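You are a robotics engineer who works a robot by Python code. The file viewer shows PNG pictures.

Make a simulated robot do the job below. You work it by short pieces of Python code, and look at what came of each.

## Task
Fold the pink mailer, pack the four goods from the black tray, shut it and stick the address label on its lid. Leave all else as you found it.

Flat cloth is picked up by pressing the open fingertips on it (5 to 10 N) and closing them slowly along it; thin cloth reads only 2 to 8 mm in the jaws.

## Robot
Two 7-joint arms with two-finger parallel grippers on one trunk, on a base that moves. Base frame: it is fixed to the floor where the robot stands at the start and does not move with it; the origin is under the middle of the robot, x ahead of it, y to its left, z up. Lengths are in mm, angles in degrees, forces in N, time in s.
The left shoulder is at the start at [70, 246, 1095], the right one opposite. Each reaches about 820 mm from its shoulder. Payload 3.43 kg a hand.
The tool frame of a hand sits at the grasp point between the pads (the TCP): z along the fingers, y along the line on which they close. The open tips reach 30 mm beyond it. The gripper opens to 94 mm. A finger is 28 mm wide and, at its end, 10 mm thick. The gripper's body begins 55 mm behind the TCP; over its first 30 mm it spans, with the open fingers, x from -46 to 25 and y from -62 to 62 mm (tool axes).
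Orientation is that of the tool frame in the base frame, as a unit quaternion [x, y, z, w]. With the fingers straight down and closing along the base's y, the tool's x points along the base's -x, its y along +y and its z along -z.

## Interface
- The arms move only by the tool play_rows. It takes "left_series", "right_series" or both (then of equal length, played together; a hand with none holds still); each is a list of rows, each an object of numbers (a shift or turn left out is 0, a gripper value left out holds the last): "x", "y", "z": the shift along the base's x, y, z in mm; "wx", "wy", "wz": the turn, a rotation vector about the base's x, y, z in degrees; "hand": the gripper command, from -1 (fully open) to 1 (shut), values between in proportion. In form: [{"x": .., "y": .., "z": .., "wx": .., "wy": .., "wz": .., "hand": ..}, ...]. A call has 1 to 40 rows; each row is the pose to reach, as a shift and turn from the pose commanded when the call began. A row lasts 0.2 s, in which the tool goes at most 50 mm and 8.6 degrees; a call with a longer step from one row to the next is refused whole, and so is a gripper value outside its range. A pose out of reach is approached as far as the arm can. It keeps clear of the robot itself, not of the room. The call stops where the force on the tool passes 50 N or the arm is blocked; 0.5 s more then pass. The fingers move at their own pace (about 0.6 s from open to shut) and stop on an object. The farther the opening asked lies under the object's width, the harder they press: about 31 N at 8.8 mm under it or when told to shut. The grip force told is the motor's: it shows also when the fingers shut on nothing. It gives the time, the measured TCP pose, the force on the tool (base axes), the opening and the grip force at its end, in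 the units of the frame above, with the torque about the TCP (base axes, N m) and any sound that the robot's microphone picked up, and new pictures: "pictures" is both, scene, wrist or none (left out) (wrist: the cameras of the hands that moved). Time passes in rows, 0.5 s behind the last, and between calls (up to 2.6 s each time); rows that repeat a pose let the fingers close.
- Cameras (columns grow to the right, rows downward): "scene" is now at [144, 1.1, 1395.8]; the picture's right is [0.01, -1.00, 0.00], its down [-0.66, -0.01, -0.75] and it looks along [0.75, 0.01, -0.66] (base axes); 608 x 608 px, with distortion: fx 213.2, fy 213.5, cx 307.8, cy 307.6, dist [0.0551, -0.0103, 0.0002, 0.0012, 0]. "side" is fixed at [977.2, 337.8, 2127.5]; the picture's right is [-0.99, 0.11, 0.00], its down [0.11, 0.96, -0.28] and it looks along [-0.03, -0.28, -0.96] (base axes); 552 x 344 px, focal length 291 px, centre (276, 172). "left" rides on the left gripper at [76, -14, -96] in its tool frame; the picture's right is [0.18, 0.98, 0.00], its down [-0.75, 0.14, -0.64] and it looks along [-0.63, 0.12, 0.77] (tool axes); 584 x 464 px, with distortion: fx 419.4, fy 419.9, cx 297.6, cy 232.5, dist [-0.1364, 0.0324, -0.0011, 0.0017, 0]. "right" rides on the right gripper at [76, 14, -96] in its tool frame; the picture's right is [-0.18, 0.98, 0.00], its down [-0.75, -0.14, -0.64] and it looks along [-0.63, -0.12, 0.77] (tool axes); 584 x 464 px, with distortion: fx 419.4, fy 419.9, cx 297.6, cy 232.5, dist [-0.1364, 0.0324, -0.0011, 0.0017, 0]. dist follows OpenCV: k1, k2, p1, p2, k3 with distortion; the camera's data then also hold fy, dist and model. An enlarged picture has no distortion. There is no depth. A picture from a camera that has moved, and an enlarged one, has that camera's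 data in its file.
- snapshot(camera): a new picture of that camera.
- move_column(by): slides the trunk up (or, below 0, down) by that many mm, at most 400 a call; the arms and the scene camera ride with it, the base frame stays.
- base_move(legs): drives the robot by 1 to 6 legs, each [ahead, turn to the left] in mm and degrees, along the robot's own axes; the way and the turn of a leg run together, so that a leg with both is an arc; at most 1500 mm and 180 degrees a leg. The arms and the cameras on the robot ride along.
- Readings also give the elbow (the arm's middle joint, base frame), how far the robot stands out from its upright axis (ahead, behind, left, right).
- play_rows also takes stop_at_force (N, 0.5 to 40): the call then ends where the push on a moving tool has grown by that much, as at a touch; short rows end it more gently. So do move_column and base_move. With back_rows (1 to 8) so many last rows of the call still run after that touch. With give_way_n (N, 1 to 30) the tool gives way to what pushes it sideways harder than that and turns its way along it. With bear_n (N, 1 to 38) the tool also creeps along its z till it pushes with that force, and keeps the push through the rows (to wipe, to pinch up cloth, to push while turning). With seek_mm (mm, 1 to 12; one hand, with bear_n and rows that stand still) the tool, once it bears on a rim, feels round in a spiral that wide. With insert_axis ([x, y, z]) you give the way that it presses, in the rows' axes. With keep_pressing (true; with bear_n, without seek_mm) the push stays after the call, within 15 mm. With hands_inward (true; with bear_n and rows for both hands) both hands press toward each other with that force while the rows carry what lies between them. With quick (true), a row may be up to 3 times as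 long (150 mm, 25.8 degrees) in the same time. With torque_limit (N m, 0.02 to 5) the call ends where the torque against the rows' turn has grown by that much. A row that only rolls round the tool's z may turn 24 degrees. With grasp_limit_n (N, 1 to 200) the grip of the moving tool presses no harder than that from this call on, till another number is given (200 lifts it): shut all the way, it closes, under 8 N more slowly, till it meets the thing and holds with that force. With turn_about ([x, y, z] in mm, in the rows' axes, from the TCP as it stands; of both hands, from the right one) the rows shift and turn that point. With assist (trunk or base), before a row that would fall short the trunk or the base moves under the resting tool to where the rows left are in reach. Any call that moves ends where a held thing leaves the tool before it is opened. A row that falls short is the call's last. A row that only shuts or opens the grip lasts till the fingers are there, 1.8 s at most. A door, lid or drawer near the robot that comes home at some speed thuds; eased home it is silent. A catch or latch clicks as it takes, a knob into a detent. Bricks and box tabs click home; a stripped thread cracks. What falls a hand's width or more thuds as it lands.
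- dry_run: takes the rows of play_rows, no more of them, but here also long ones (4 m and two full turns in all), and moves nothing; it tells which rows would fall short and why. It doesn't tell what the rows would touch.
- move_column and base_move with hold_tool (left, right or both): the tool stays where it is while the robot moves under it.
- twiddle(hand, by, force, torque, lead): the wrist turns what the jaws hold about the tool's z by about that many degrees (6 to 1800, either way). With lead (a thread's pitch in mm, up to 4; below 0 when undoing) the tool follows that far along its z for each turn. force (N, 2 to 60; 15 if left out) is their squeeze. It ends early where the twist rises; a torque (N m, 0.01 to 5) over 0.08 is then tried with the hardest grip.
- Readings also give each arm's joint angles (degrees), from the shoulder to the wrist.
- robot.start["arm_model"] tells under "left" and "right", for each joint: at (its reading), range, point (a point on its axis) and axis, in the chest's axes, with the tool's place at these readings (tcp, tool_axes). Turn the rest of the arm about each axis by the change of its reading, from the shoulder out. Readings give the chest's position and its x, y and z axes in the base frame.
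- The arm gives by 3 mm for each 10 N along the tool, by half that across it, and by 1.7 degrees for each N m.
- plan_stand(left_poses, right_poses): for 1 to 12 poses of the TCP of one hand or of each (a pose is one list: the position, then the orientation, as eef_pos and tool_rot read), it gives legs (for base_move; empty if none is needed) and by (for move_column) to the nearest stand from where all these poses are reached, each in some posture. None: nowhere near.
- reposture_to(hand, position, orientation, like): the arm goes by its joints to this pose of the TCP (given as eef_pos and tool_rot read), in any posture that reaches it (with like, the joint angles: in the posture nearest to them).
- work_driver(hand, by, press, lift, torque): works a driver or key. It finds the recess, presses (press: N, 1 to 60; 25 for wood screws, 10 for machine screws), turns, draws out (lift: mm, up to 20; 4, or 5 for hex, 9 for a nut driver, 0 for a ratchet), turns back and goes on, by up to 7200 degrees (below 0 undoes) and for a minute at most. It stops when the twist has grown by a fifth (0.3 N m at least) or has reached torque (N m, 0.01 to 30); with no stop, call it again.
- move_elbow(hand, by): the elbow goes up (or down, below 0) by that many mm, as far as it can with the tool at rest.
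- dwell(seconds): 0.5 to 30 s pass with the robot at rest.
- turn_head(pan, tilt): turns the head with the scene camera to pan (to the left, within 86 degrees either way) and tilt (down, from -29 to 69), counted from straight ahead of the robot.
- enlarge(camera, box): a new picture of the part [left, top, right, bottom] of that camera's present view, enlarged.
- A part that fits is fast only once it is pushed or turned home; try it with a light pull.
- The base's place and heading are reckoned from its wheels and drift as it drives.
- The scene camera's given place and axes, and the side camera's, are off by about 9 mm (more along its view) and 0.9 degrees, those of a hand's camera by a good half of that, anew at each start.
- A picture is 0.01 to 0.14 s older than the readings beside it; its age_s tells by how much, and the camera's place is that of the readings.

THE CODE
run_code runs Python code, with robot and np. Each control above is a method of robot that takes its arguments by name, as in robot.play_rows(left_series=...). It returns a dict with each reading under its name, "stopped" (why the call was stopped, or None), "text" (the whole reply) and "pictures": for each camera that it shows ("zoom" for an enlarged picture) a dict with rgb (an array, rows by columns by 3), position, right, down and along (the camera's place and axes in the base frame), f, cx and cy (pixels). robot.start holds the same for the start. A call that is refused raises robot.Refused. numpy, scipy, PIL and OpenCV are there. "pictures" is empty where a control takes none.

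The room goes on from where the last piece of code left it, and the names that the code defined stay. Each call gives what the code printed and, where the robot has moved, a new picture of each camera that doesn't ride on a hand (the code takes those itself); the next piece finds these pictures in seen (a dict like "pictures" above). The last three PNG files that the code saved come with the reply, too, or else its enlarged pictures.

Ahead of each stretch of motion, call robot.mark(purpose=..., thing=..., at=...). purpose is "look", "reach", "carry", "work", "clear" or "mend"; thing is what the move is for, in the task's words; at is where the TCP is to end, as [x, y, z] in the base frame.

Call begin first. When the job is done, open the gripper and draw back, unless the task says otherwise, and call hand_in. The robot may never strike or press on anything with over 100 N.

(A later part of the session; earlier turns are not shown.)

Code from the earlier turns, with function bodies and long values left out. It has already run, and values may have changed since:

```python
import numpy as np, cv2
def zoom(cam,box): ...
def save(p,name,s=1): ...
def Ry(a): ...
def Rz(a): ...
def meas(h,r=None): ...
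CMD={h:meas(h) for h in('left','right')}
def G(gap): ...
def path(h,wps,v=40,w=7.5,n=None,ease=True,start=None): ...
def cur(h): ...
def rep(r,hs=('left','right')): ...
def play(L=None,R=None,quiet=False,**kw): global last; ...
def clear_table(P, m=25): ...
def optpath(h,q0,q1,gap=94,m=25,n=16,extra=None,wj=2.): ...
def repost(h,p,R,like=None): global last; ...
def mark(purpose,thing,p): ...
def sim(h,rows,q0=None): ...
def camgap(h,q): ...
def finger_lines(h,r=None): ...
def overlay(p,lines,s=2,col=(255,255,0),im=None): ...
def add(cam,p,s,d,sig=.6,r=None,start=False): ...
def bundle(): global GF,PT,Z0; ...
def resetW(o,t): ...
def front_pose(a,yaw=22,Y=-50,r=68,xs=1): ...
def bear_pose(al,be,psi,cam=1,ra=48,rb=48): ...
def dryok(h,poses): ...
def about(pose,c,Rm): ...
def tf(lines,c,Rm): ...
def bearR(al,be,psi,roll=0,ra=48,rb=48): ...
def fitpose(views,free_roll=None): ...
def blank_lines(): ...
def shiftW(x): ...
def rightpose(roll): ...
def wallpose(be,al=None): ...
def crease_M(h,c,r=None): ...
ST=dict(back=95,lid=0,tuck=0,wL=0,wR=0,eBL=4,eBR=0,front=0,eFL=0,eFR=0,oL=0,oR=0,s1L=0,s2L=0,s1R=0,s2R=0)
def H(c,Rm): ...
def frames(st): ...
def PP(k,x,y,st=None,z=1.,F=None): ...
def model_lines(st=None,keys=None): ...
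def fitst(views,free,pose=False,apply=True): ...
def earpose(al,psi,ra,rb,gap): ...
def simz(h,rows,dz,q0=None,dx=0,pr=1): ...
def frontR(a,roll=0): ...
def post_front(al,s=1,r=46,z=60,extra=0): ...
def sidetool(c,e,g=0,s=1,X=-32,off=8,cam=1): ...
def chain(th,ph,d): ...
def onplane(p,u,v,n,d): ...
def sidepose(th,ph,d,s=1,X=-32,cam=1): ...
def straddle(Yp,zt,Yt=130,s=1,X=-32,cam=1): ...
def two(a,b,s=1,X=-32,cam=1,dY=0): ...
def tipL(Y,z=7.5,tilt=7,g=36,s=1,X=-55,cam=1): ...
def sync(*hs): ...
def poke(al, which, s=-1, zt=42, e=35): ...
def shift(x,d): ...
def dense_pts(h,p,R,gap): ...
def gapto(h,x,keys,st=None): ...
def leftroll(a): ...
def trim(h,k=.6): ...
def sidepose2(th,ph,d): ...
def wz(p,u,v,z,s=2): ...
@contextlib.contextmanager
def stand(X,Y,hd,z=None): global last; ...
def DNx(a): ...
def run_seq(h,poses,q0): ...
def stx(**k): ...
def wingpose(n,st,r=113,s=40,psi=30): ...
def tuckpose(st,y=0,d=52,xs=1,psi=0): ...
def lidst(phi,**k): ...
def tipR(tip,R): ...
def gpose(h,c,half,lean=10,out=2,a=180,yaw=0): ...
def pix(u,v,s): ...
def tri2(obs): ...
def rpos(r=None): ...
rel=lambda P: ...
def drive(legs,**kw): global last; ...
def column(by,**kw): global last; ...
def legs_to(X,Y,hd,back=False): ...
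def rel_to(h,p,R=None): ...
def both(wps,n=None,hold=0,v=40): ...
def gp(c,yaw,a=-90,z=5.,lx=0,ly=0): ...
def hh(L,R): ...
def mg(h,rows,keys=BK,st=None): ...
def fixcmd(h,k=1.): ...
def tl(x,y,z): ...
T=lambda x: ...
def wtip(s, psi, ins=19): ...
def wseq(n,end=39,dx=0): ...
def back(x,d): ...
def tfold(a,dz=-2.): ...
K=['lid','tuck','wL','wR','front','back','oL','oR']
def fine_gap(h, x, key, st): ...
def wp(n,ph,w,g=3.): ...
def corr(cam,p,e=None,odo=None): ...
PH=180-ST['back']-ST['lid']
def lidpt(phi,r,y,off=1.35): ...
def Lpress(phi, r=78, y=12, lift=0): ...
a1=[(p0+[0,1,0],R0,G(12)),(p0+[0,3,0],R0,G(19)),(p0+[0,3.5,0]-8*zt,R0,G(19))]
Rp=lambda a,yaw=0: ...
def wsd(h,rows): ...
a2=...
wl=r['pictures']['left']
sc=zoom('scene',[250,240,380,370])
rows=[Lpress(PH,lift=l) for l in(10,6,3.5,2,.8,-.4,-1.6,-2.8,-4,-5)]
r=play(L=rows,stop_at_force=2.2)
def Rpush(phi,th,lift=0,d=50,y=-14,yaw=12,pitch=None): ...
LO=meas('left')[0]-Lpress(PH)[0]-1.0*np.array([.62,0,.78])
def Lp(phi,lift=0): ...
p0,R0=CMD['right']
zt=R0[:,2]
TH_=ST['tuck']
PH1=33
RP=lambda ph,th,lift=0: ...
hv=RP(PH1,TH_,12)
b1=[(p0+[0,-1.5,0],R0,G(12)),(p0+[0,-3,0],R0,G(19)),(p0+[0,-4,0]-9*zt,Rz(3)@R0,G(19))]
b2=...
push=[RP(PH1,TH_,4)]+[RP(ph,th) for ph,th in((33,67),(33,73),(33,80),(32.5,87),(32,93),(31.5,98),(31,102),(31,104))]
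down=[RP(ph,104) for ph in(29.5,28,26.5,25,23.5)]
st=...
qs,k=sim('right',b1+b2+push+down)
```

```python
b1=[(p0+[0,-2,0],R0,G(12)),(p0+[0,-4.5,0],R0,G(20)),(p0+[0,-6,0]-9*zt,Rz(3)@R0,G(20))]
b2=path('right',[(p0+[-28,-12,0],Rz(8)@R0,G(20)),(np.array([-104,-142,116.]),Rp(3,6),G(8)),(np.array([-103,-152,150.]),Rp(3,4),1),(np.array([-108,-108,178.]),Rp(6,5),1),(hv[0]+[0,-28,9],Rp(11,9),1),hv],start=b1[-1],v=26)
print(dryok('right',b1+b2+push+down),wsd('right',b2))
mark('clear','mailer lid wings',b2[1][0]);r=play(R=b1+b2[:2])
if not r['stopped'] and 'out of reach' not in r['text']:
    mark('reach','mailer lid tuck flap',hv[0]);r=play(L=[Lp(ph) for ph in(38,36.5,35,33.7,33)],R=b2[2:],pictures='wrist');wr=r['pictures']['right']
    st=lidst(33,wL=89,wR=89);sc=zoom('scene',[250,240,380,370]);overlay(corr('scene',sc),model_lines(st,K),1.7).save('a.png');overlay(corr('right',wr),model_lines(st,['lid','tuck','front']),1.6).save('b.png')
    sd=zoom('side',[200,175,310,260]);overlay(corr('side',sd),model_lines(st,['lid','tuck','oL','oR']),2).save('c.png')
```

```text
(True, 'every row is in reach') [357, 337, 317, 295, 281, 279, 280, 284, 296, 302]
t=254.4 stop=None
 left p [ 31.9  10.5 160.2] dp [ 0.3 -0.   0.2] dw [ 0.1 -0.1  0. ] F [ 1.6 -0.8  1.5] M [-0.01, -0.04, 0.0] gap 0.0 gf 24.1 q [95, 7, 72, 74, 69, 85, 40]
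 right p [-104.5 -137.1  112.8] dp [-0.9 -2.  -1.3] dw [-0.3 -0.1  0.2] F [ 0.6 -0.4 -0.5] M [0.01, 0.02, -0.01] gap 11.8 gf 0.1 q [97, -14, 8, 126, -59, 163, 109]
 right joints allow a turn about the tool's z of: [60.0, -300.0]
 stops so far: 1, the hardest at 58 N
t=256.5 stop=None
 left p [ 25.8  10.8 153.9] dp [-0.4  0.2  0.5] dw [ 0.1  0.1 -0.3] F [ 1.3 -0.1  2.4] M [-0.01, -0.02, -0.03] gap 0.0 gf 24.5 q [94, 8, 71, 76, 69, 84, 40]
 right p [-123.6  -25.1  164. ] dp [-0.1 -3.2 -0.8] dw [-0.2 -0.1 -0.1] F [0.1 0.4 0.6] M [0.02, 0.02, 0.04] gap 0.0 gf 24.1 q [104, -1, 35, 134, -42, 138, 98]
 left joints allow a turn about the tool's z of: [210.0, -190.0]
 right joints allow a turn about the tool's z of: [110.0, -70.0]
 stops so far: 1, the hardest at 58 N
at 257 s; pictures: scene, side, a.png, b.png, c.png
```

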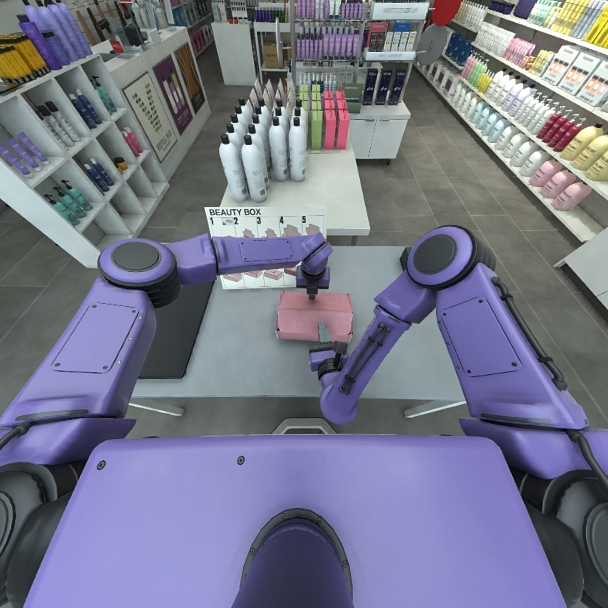

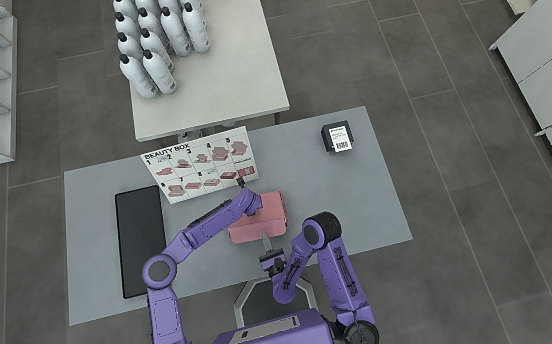

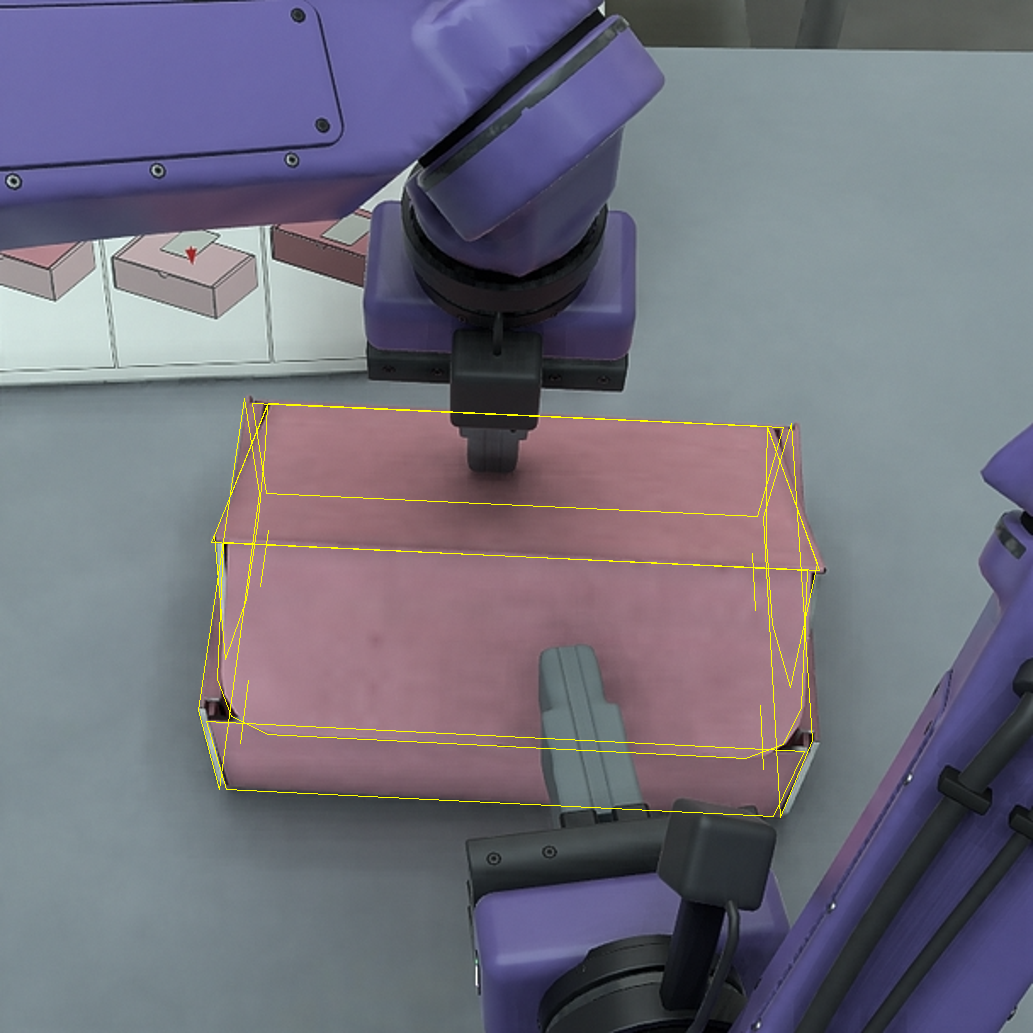

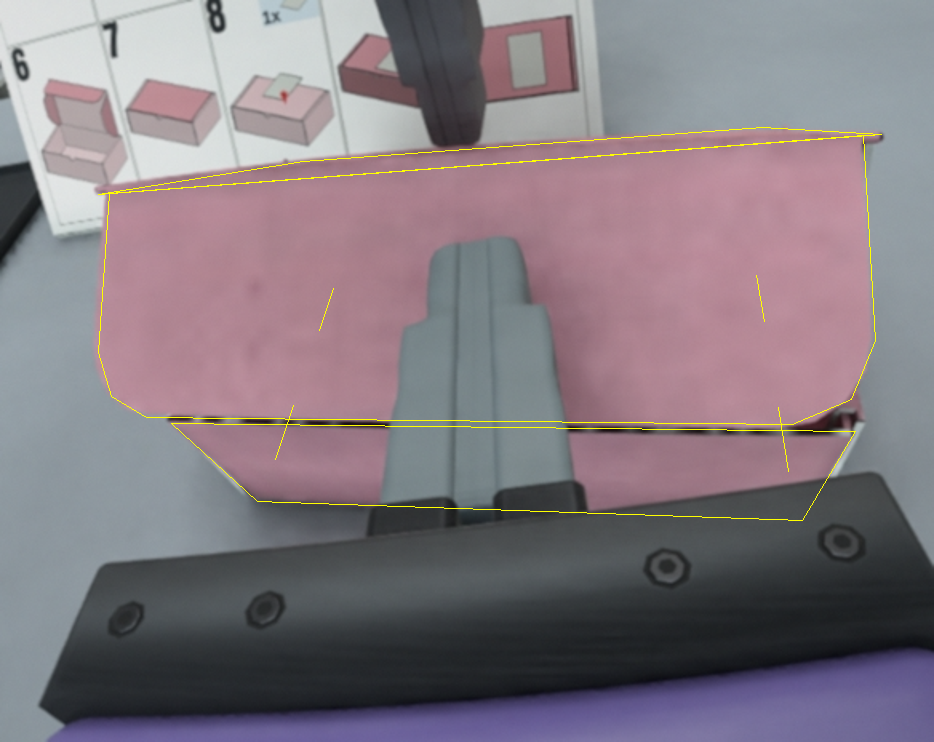

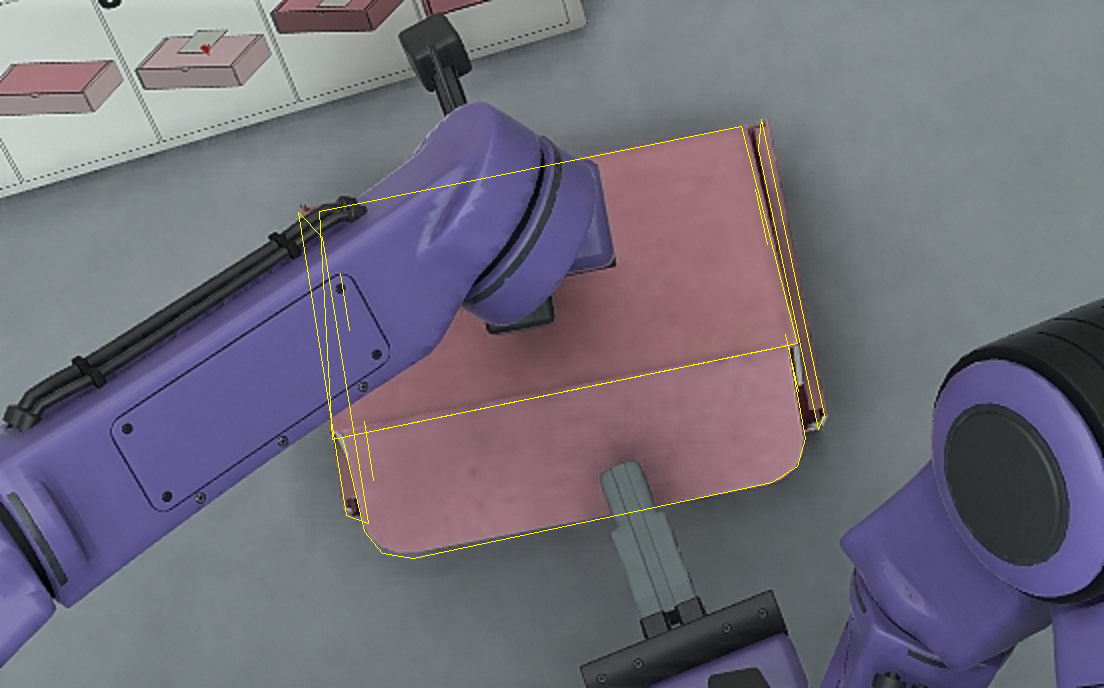

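```python
sq=((33,65.4,6),(33,67,1.5),(33,73,1.5),(33,80,1.5),(32.5,87,1.5),(32,93,1.5),(31.7,98,1.5),(31.5,101.5,1.5),(31.5,103,1.5))
Rr=[RP(*a) for a in sq];Lr=[Lp(a[0]) for a in sq]
mark('work','mailer lid tuck flap',Rr[-1][0]);r=play(L=Lr,R=Rr,pictures='wrist');wr=r['pictures']['right']
st=lidst(31.5,wL=89,wR=89,tuck=103);sc=zoom('scene',[250,240,380,370]);overlay(corr('scene',sc),model_lines(st,K),1.7).save('a.png');overlay(corr('right',wr),model_lines(st,['lid','tuck','front']),1.6).save('b.png')
sd=zoom('side',[222,212,298,254]);save(sd,'c.png',2)
```

```text
t=258.8 stop=None
 left p [ 23.2  10.7 152. ] dp [-1.8  0.1  0.2] dw [ 0.1 -0.1 -0.4] F [ 2.3 -1.5  0.5] M [-0.04, -0.03, 0.0] gap 0.0 gf 24.3 q [94, 8, 71, 76, 69, 84, 41]
 right p [-98.6 -23.5 126. ] dp [-1.4 -1.5 -1.1] dw [-0.3  0.1  0.4] F [-1.9  0.3  1.6] M [-0.02, 0.01, -0.01] gap 0.0 gf 23.7 q [98, -2, 30, 124, -46, 134, 101]
 left joints allow a turn about the tool's z of: [210.0, -190.0]
 right joints allow a turn about the tool's z of: [100.0, -70.0]
 stops so far: 1, the hardest at 58 N
at 259 s; pictures: scene, side, a.png, b.png, c.png
```

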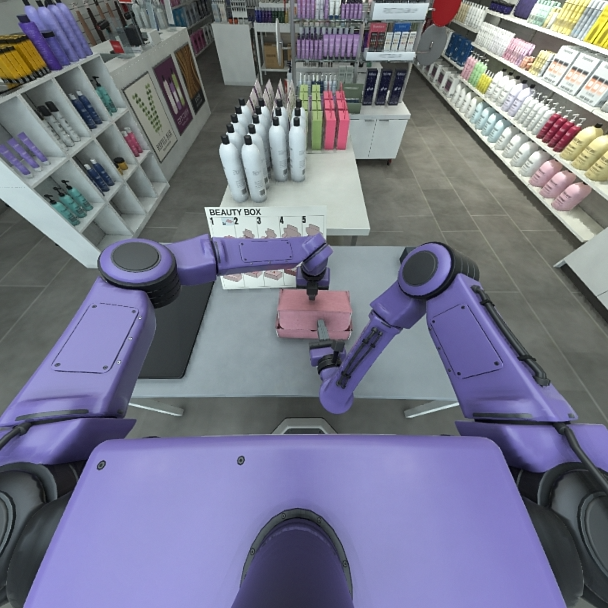

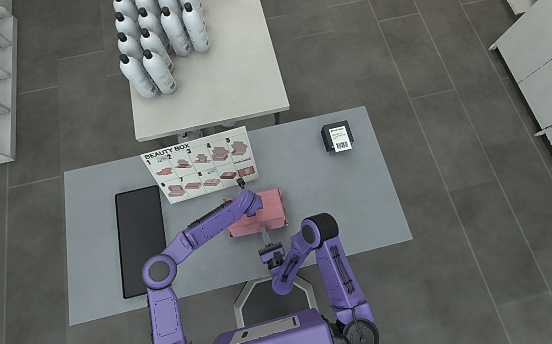

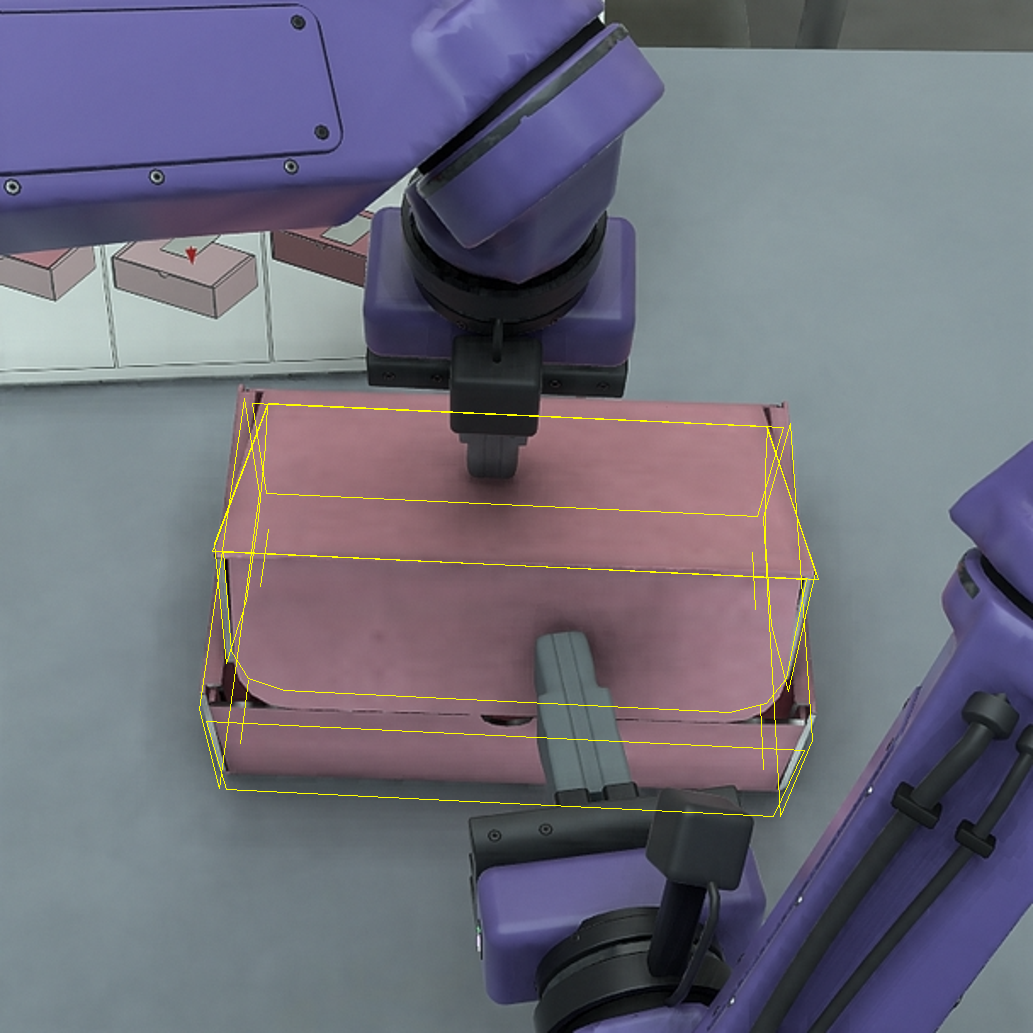

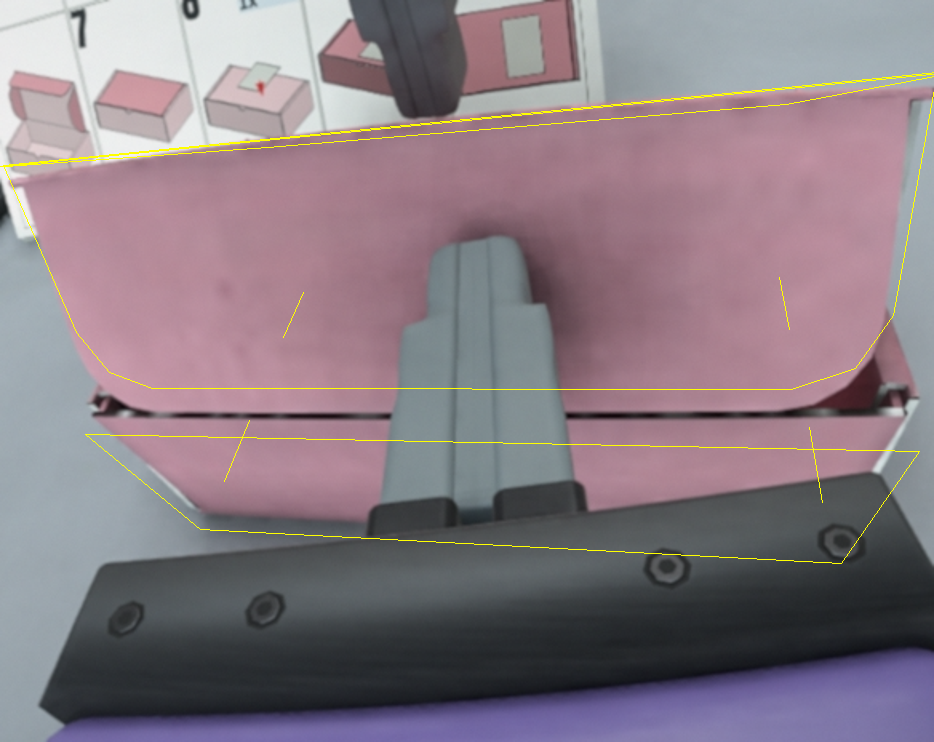

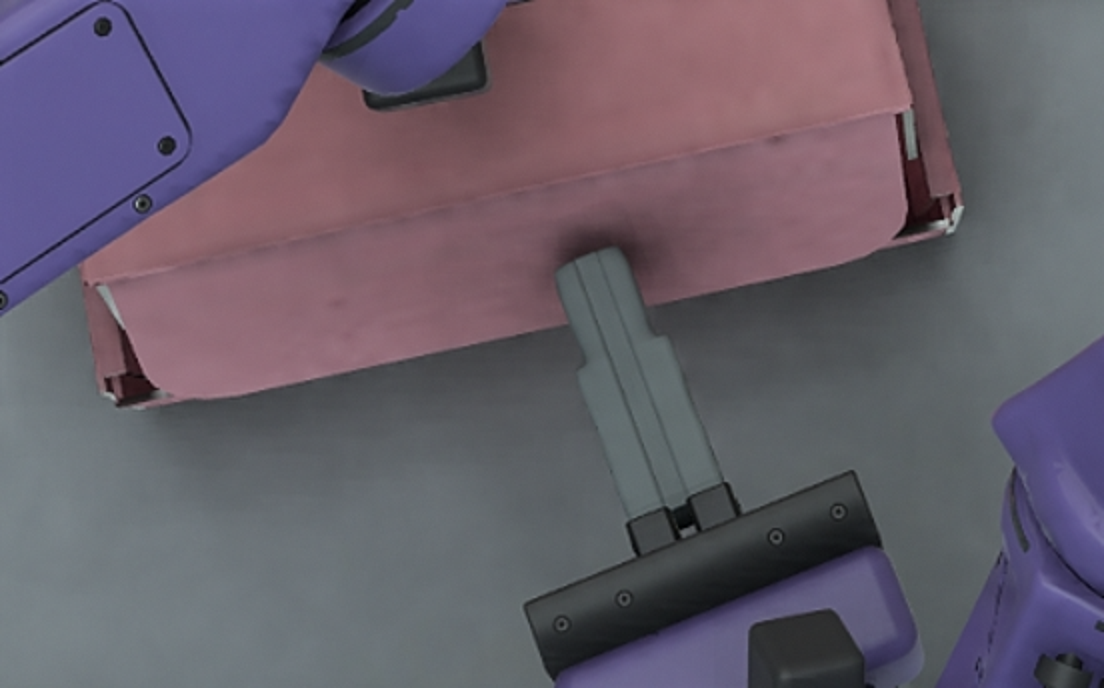

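```python
ST.update(lidst(29,wL=89,wR=89,tuck=95))
V=[('scene',sc,1.7,[(('oL',80,203),(241,386)),(('oR',80,-203),(786,403)),(('front',-80,122),(226,771)),(('front',-80,-122),(778,789)),(('front',-156,122),(208,703)),(('front',-156,-122),(808,722)),(('lid',310.5,114.5),(215,554)),(('lid',310.5,-114.5),(815,577)),(('tuck',382,90),(288,708)),(('tuck',382,-90),(735,721))]),
 ('right',wr,1.6,[(('lid',310.5,114.5),(13,183)),(('front',-156,122),(93,411)),(('front',-156,-122),(908,414)),(('tuck',382,90),(155,411)),(('tuck',382,-90),(785,410))]),
 ('side',sd,2,[(('lid',310.5,114.5),(83,283)),(('lid',310.5,-114.5),(911,106)),(('front',-156,122),(116,406)),(('front',-156,-122),(951,232)),(('tuck',382,90),(215,398)),(('tuck',382,-90),(862,256))])]
x=fitst(V,['back','lid','tuck','front'],pose=True,apply=True)
PH=180-ST['back']-ST['lid'];print(PH,'tip',PP('tuck',382,0),'front top',PP('front',-156,0),'crease',PP('lid',310.5,0))
for h in CMD: print(h,meas(h)[0],fine_gap(h,meas(h)+(1,),'lid' if h=='left' else 'tuck',ST))
r=robot.dwell(seconds=1.);last=r;rep(r)
zz=zoom('right',[380,190,584,330]);save(zz,'a.png',1.7);z2=zoom('scene',[330,315,360,345]);save(z2,'b.png',1.4)
```

```text
{'back': 91.1, 'lid': 60.8, 'tuck': 92.2, 'front': 86.7} [9.9 1.  0.7] res [ 0.9 -1.6 -0.7  0.   1.6  0.2 -4.   2.   0.2 -0.1 -3.4  2.2 -0.3 -0.3 -1.9 -0.6 -2.7 -1.6 -4.4  0.8  1.7 -0.   2.1  1.4  0.5  0.1 -0.6 -1.5  3.  -0.9  3.1
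  1.8  0.8  0.2  1.6  1.2 -0.1 -3.5  6.6 -0.5 -7.8  2.2]
28.104113551732965 tip [-88.6   0.   85.7] front top [-84.4   0.   76.9] crease [-57.4   0.  150. ]
left [ 13.3   9.5 152. ] (np.float64(1.0), 'tip+')
right [-108.8  -23.2  126. ] (np.float64(1.2), 'tip+')
t=259.8 stop=None
 left p [ 12.5   9.8 151.8] dp [-2.7  0.3  0. ] dw [ 0.1 -0.1 -0.3] F [ 0.6 -0.7  0.6] M [-0.03, -0.04, 0.01] gap 0.0 gf 24.3 q [94, 8, 71, 76, 69, 84, 41]
 right p [-108.6  -23.2  126. ] dp [-1.2 -1.4 -1.1] dw [-0.3  0.2  0.3] F [-2.3 -0.1  0.5] M [0.0, 0.03, -0.02] gap 0.0 gf 24.5 q [98, -2, 30, 124, -46, 134, 101]
 stops so far: 1, the hardest at 58 N
at 260 s; pictures: scene, side, a.png, b.png
```

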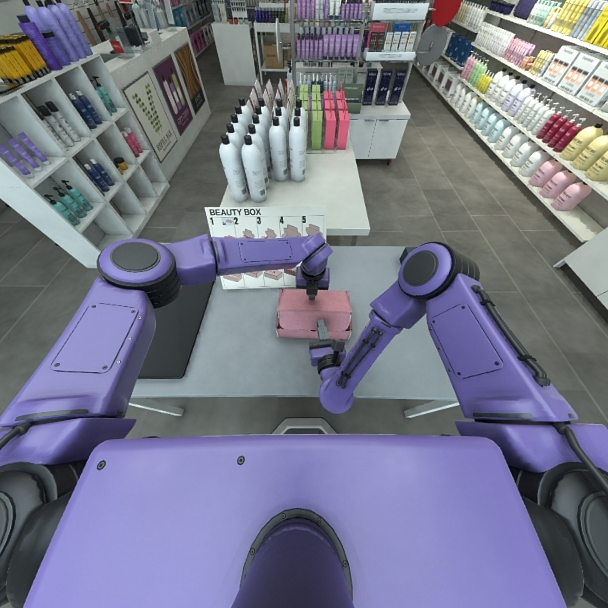

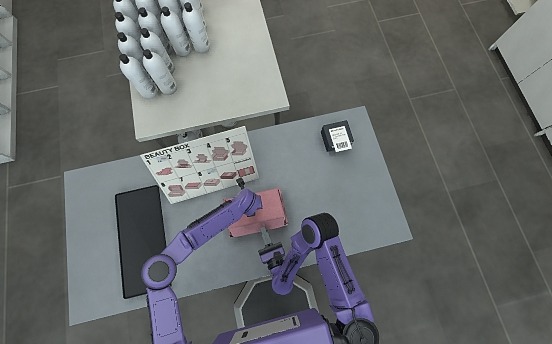

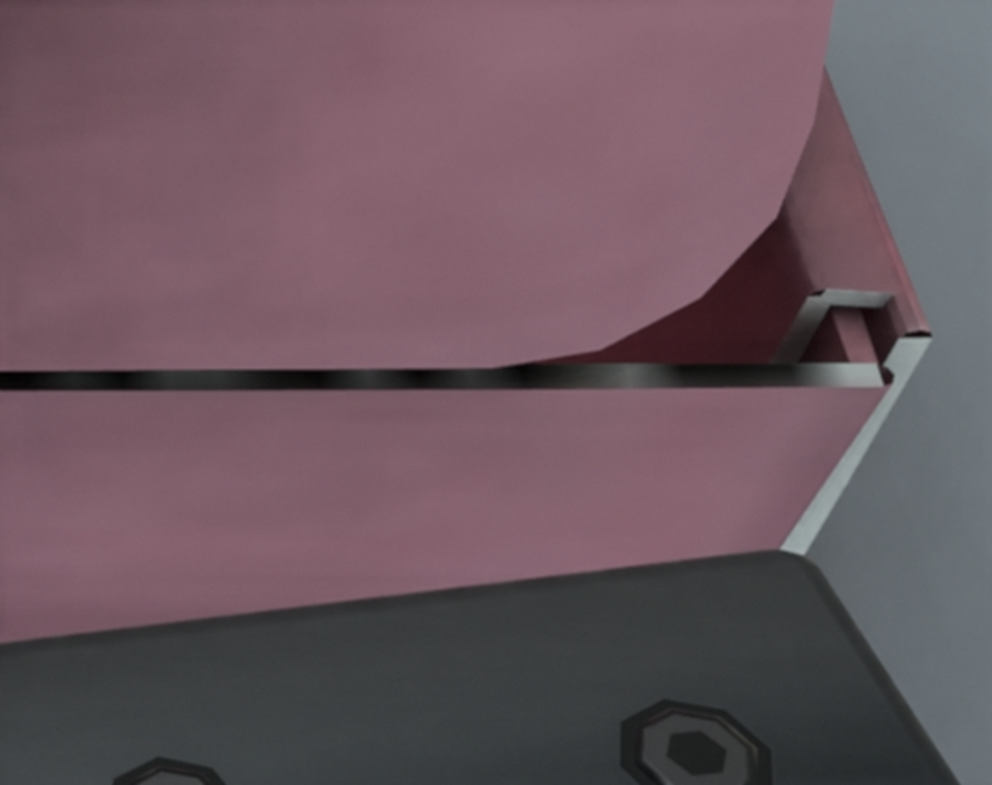

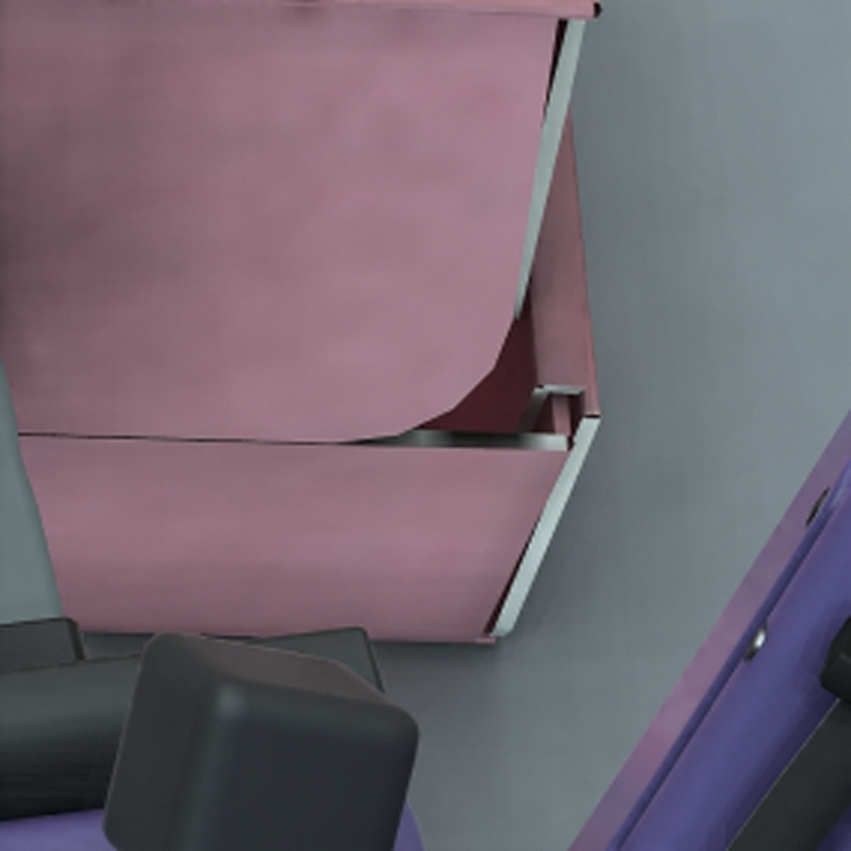

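```python
pR,RR0=CMD['right'];pL,RL0=CMD['left']
Rr=[(pR+[d,0,d*.15],RR0,1) for d in(2,4.5,7,8.5)]
mark('work','mailer lid tuck flap',Rr[-1][0]);r=play(R=Rr+Rr[-1:],pictures='wrist');wr=r['pictures']['right']
st=stx(tuck=101);sc=zoom('scene',[250,240,380,370]);overlay(corr('scene',sc),model_lines(st,K),1.7).save('a.png')
zz=zoom('right',[380,190,584,330]);save(zz,'b.png',1.7)
sd=zoom('side',[222,212,298,254]);save(sd,'c.png',2)
```

```text
t=260.8 stop=None
 left p [ 14.5  10.9 155.2] dp [-0.6  1.5  3.4] dw [ 0.2 -0.3 -0.3] F [ 4.  -1.   3.9] M [-0.0, -0.04, 0.03] gap 0.0 gf 24.2 q [94, 8, 71, 76, 68, 84, 41]
 right p [-101.6  -24.1  127.9] dp [-2.6 -2.3 -0.5] dw [-0.3  0.2  0.2] F [-4.6  0.3 -1.6] M [0.01, 0.17, -0.01] gap 0.0 gf 24.2 q [98, 0, 31, 124, -45, 132, 102]
 right joints allow a turn about the tool's z of: [100.0, -70.0]
 stops so far: 1, the hardest at 58 N
at 261 s; pictures: scene, side, a.png, b.png, c.png
```

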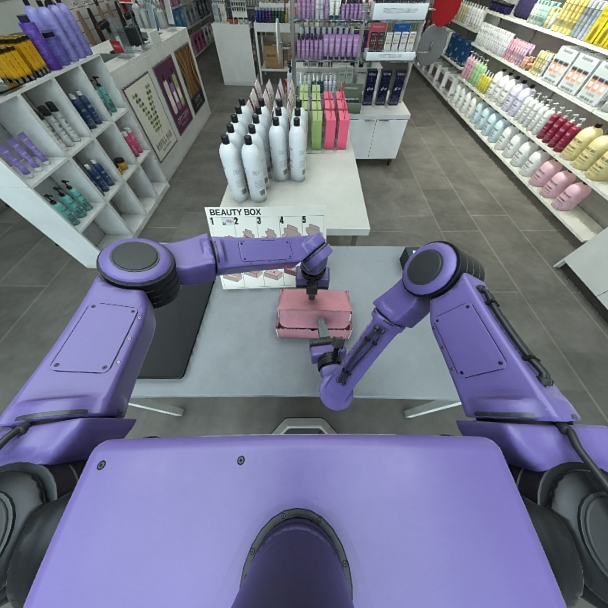

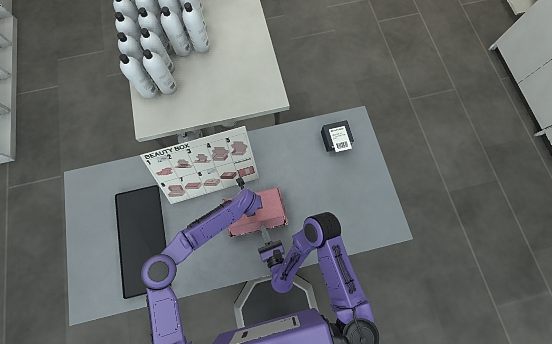

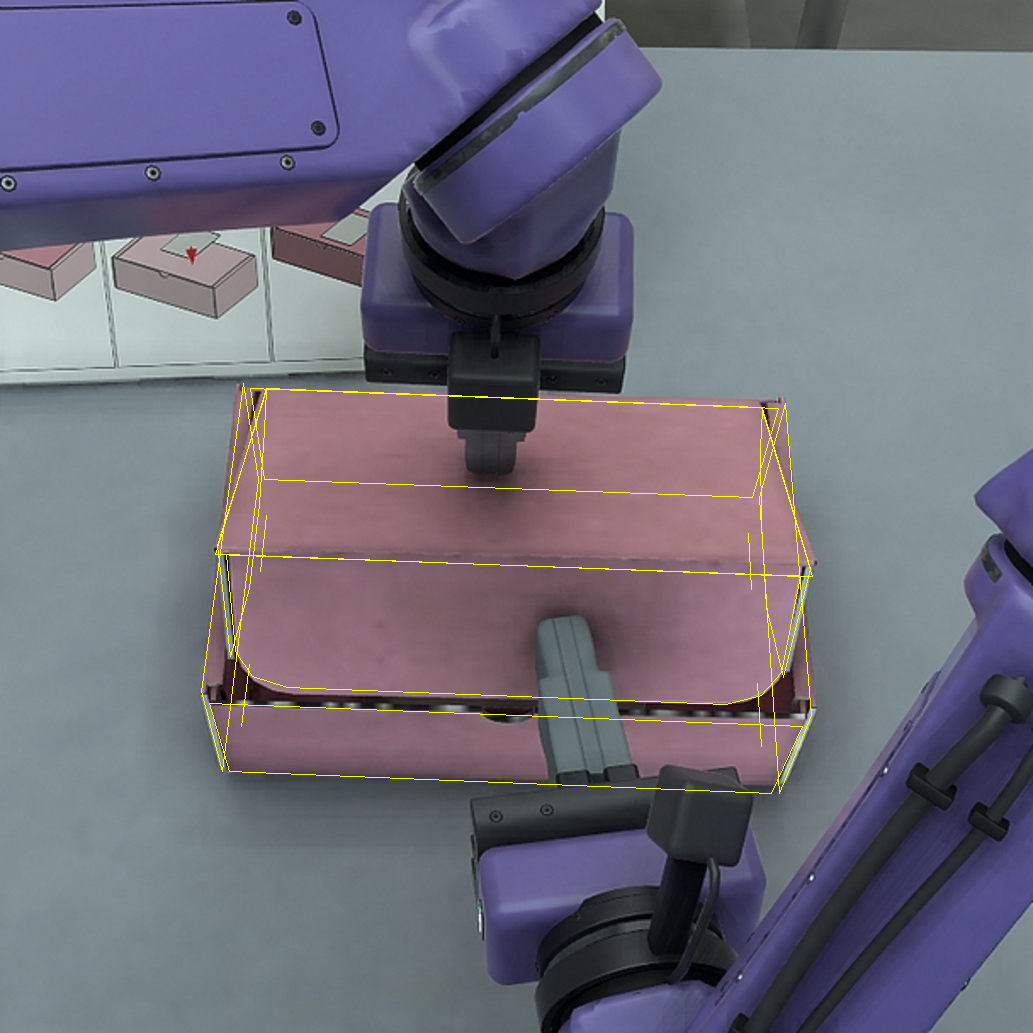

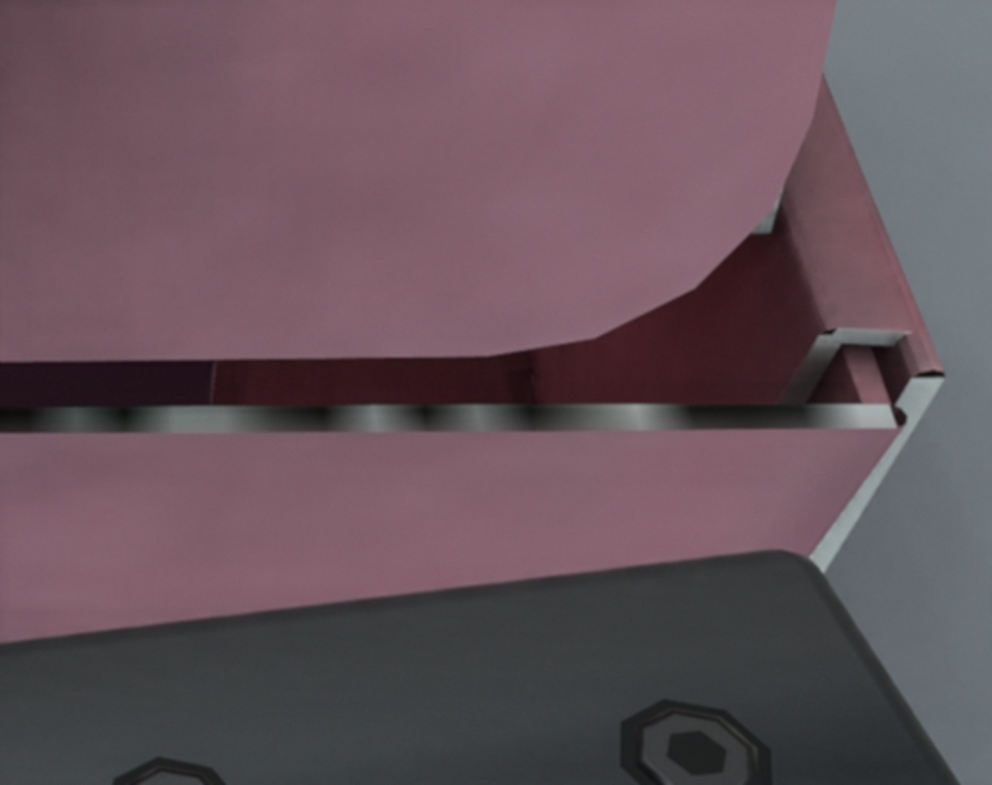

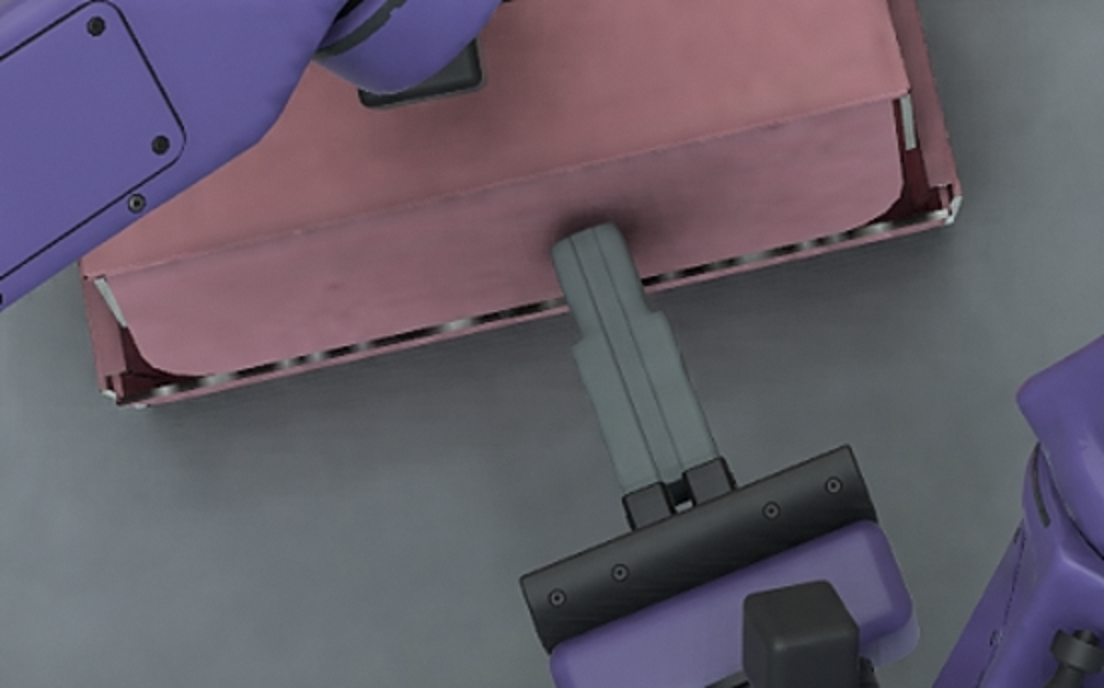

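```python
HG=PP('lid',156.5,0);pR,RR0=CMD['right'];pL,RL0=CMD['left']
cL=pL+RL0@np.array([-13,0,29]);cR=pR+RR0@np.array([-13,0,29]);print(HG,cL,cR)
def arc(c,a): v=c-HG;v[1]=0;return Ry(-a)@v-v
Rr=[(pR+[3,0,0],RR0,1)];Lr=[(pL,RL0,1)]
for a,dx in((1,3.5),(2.2,3.5),(3.4,3.3),(4.6,2.8),(5.8,2.2)):
    Lr.append((pL+arc(cL,a),RL0,1));Rr.append((pR+arc(cR,a)*[1,0,.88]+[dx,0,0],RR0,1))
print(Rr[-1][0]-pR,Lr[-1][0]-pL,fine_gap('right',Rr[-1],'front',ST))
mark('work','mailer lid',Lr[-1][0]);r=play(L=Lr,R=Rr,pictures='wrist');wr=r['pictures']['right'];save(wr,'a.png',1.5)
zz=zoom('right',[380,160,584,300]);save(zz,'b.png',1.7)
sd=zoom('side',[222,212,298,254]);save(sd,'c.png',2)
```

```text
[78.5  0.  77.5] [  5.2   9.5 121.6] [-73.  -17.5 110.5]
[ -0.4   0.  -13.6] [-4.1  0.  -7.6] (np.float64(19.0), 'tip-')
t=262.6 stop=None
 left p [  9.8  10.8 144.6] dp [-1.3  1.4  0.4] dw [ 0.2 -0.3 -0.3] F [4.  0.2 6.1] M [0.01, -0.06, 0.01] gap 0.0 gf 23.8 q [94, 8, 71, 77, 68, 83, 42]
 right p [-102.1  -23.3  115.4] dp [-2.8 -1.6  0.6] dw [-0.3  0.3  0.1] F [-3.2  0.2 -2. ] M [0.04, 0.1, -0.02] gap 0.0 gf 24.3 q [96, -1, 30, 122, -46, 132, 102]
 left joints allow a turn about the tool's z of: [210.0, -190.0]
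 right joints allow a turn about the tool's z of: [100.0, -70.0]
 stops so far: 1, the hardest at 58 N
at 263 s; pictures: scene, side, a.png, b.png, c.png
```

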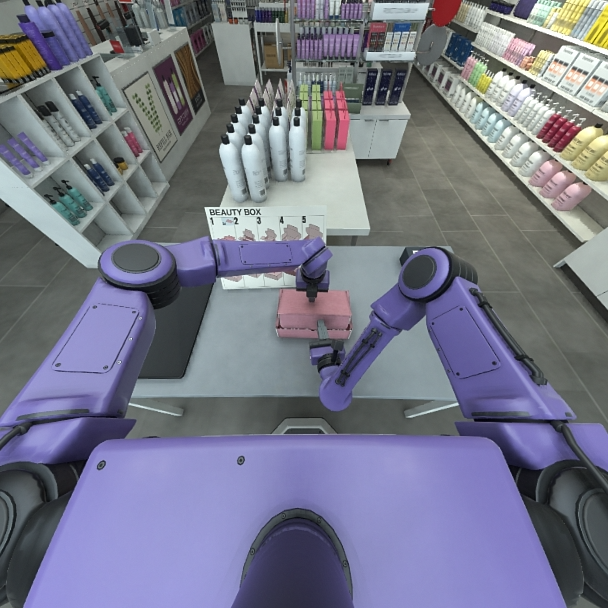

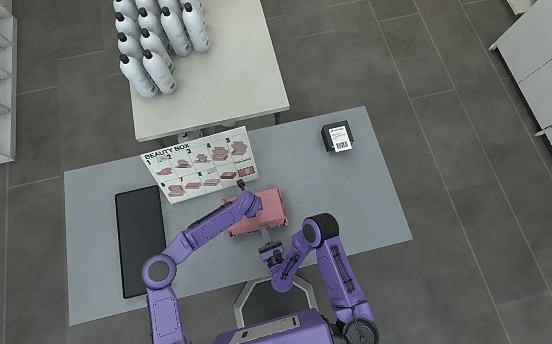

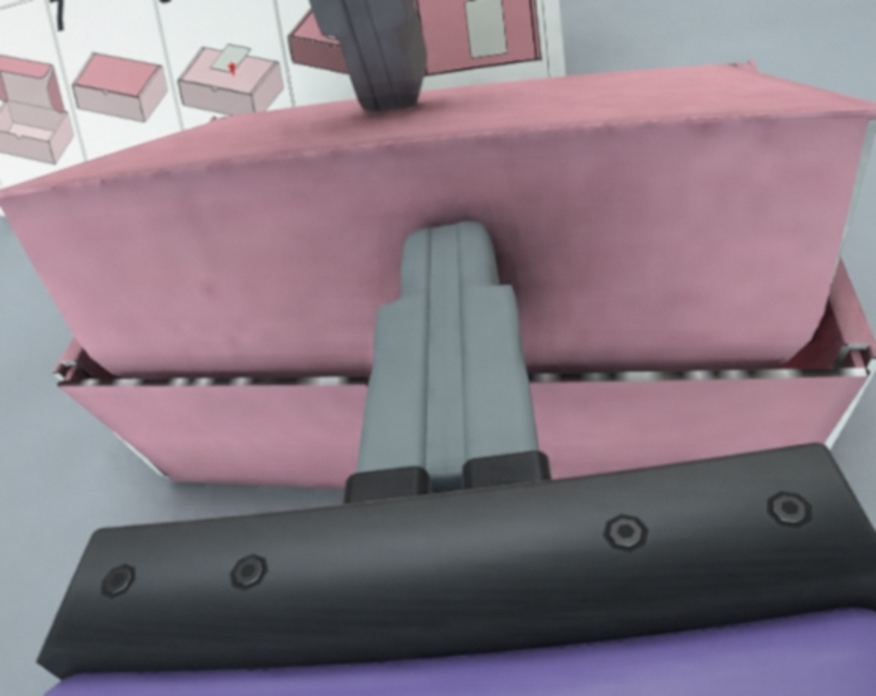

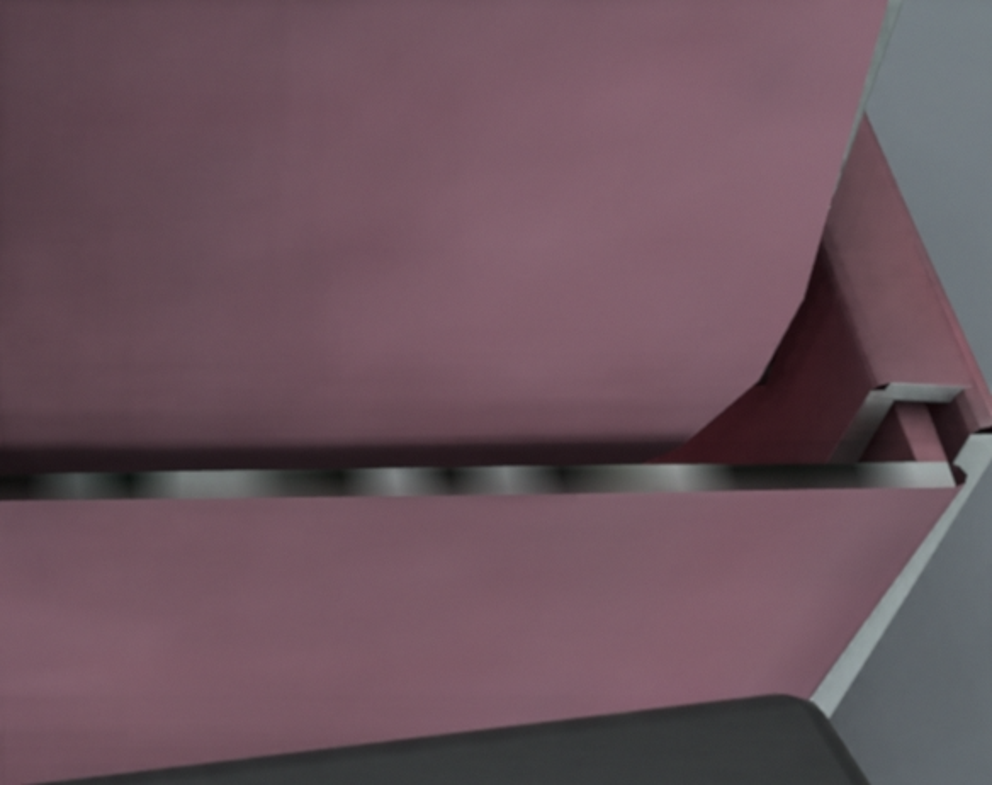

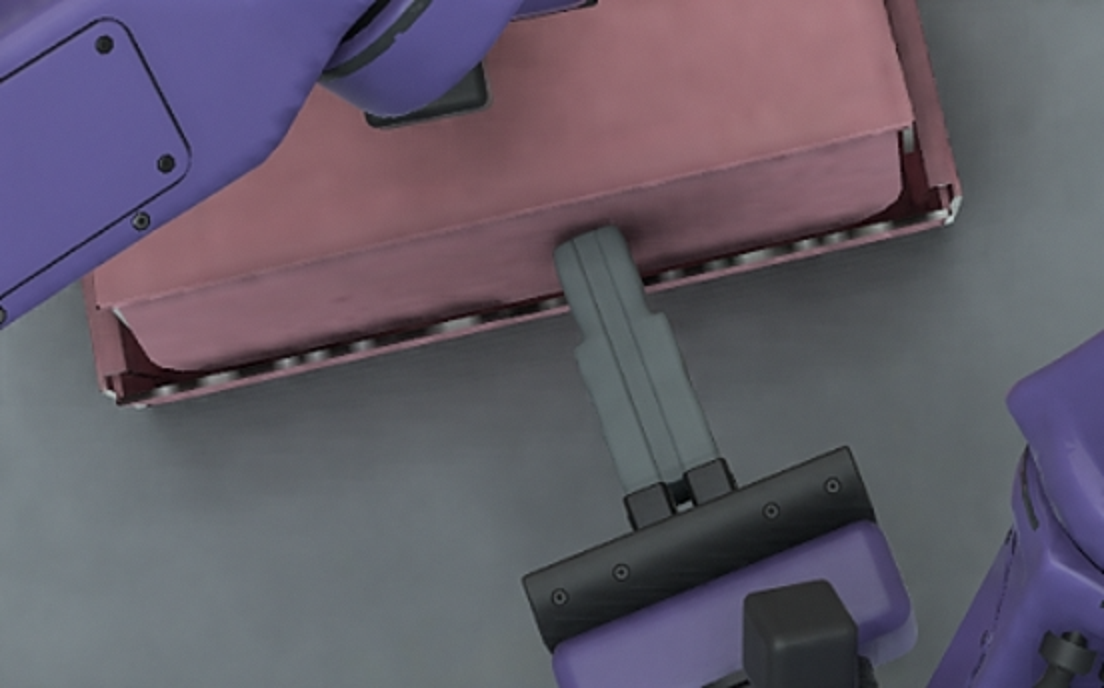

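```python
pR,RR0=CMD['right'];pL,RL0=CMD['left']
cL=pL+RL0@np.array([-13,0,29]);v=cL-HG;ph=np.degrees(np.arctan2(v[2]-1.4,-v[0]));print(ph,np.hypot(v[0],v[2]))
As=np.r_[1,3,np.linspace(6,ph-2,6),ph,ph+1.5,ph+3,ph+4.5]
Lr=[(pL+arc(cL,a),RL0,1) for a in As]
Rr=[(pR+[-d,0,d*.1],RR0,1) for d in(3,7,11,15,19,22)]
mark('work','mailer lid',Lr[-4][0]);r=play(L=Lr,R=Rr,stop_at_force=12,pictures='wrist');wr=r['pictures']['right'];save(wr,'a.png',1.5)
sc=zoom('scene',[255,255,375,375]);save(sc,'b.png',1.7)
sd=zoom('side',[200,175,310,260]);save(sd,'c.png',2)
p,R=meas('left');print(p+R@np.array([-13,0,29.5]))
```

```text
24.40058276480112 85.48056362542977
t=266.0 stop=stopped in row 12 (left hand): the force on the tool changed by as much as was asked; the commanded pose now lies on the row's line, as far along as the tool got
 left p [  1.9   9.1 108.6] dp [0. 0. 0.] dw [0. 0. 0.] F [ 1.4 -0.7  2.9] M [0.01, -0.04, 0.02] gap 0.0 gf 23.7 q [90, 7, 70, 77, 66, 80, 44]
 right p [-121.3  -24.2  115.9] dp [0. 0. 0.] dw [0. 0. 0.] F [-0.2  1.  -0.5] M [0.01, 0.04, 0.02] gap 0.0 gf 24.1 q [96, -4, 29, 124, -48, 139, 100]
 left joints allow a turn about the tool's z of: [220.0, -190.0]
 right joints allow a turn about the tool's z of: [100.0, -60.0]
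 stops so far: 1, the hardest at 58 N
 stopped in row 12 (left hand): the force on the tool changed by as much as was asked; the commanded pose now lies on the row's line, as far along as the tool got
[-8.   9.3 77.9]
at 266 s; pictures: scene, side, a.png, b.png, c.png
```

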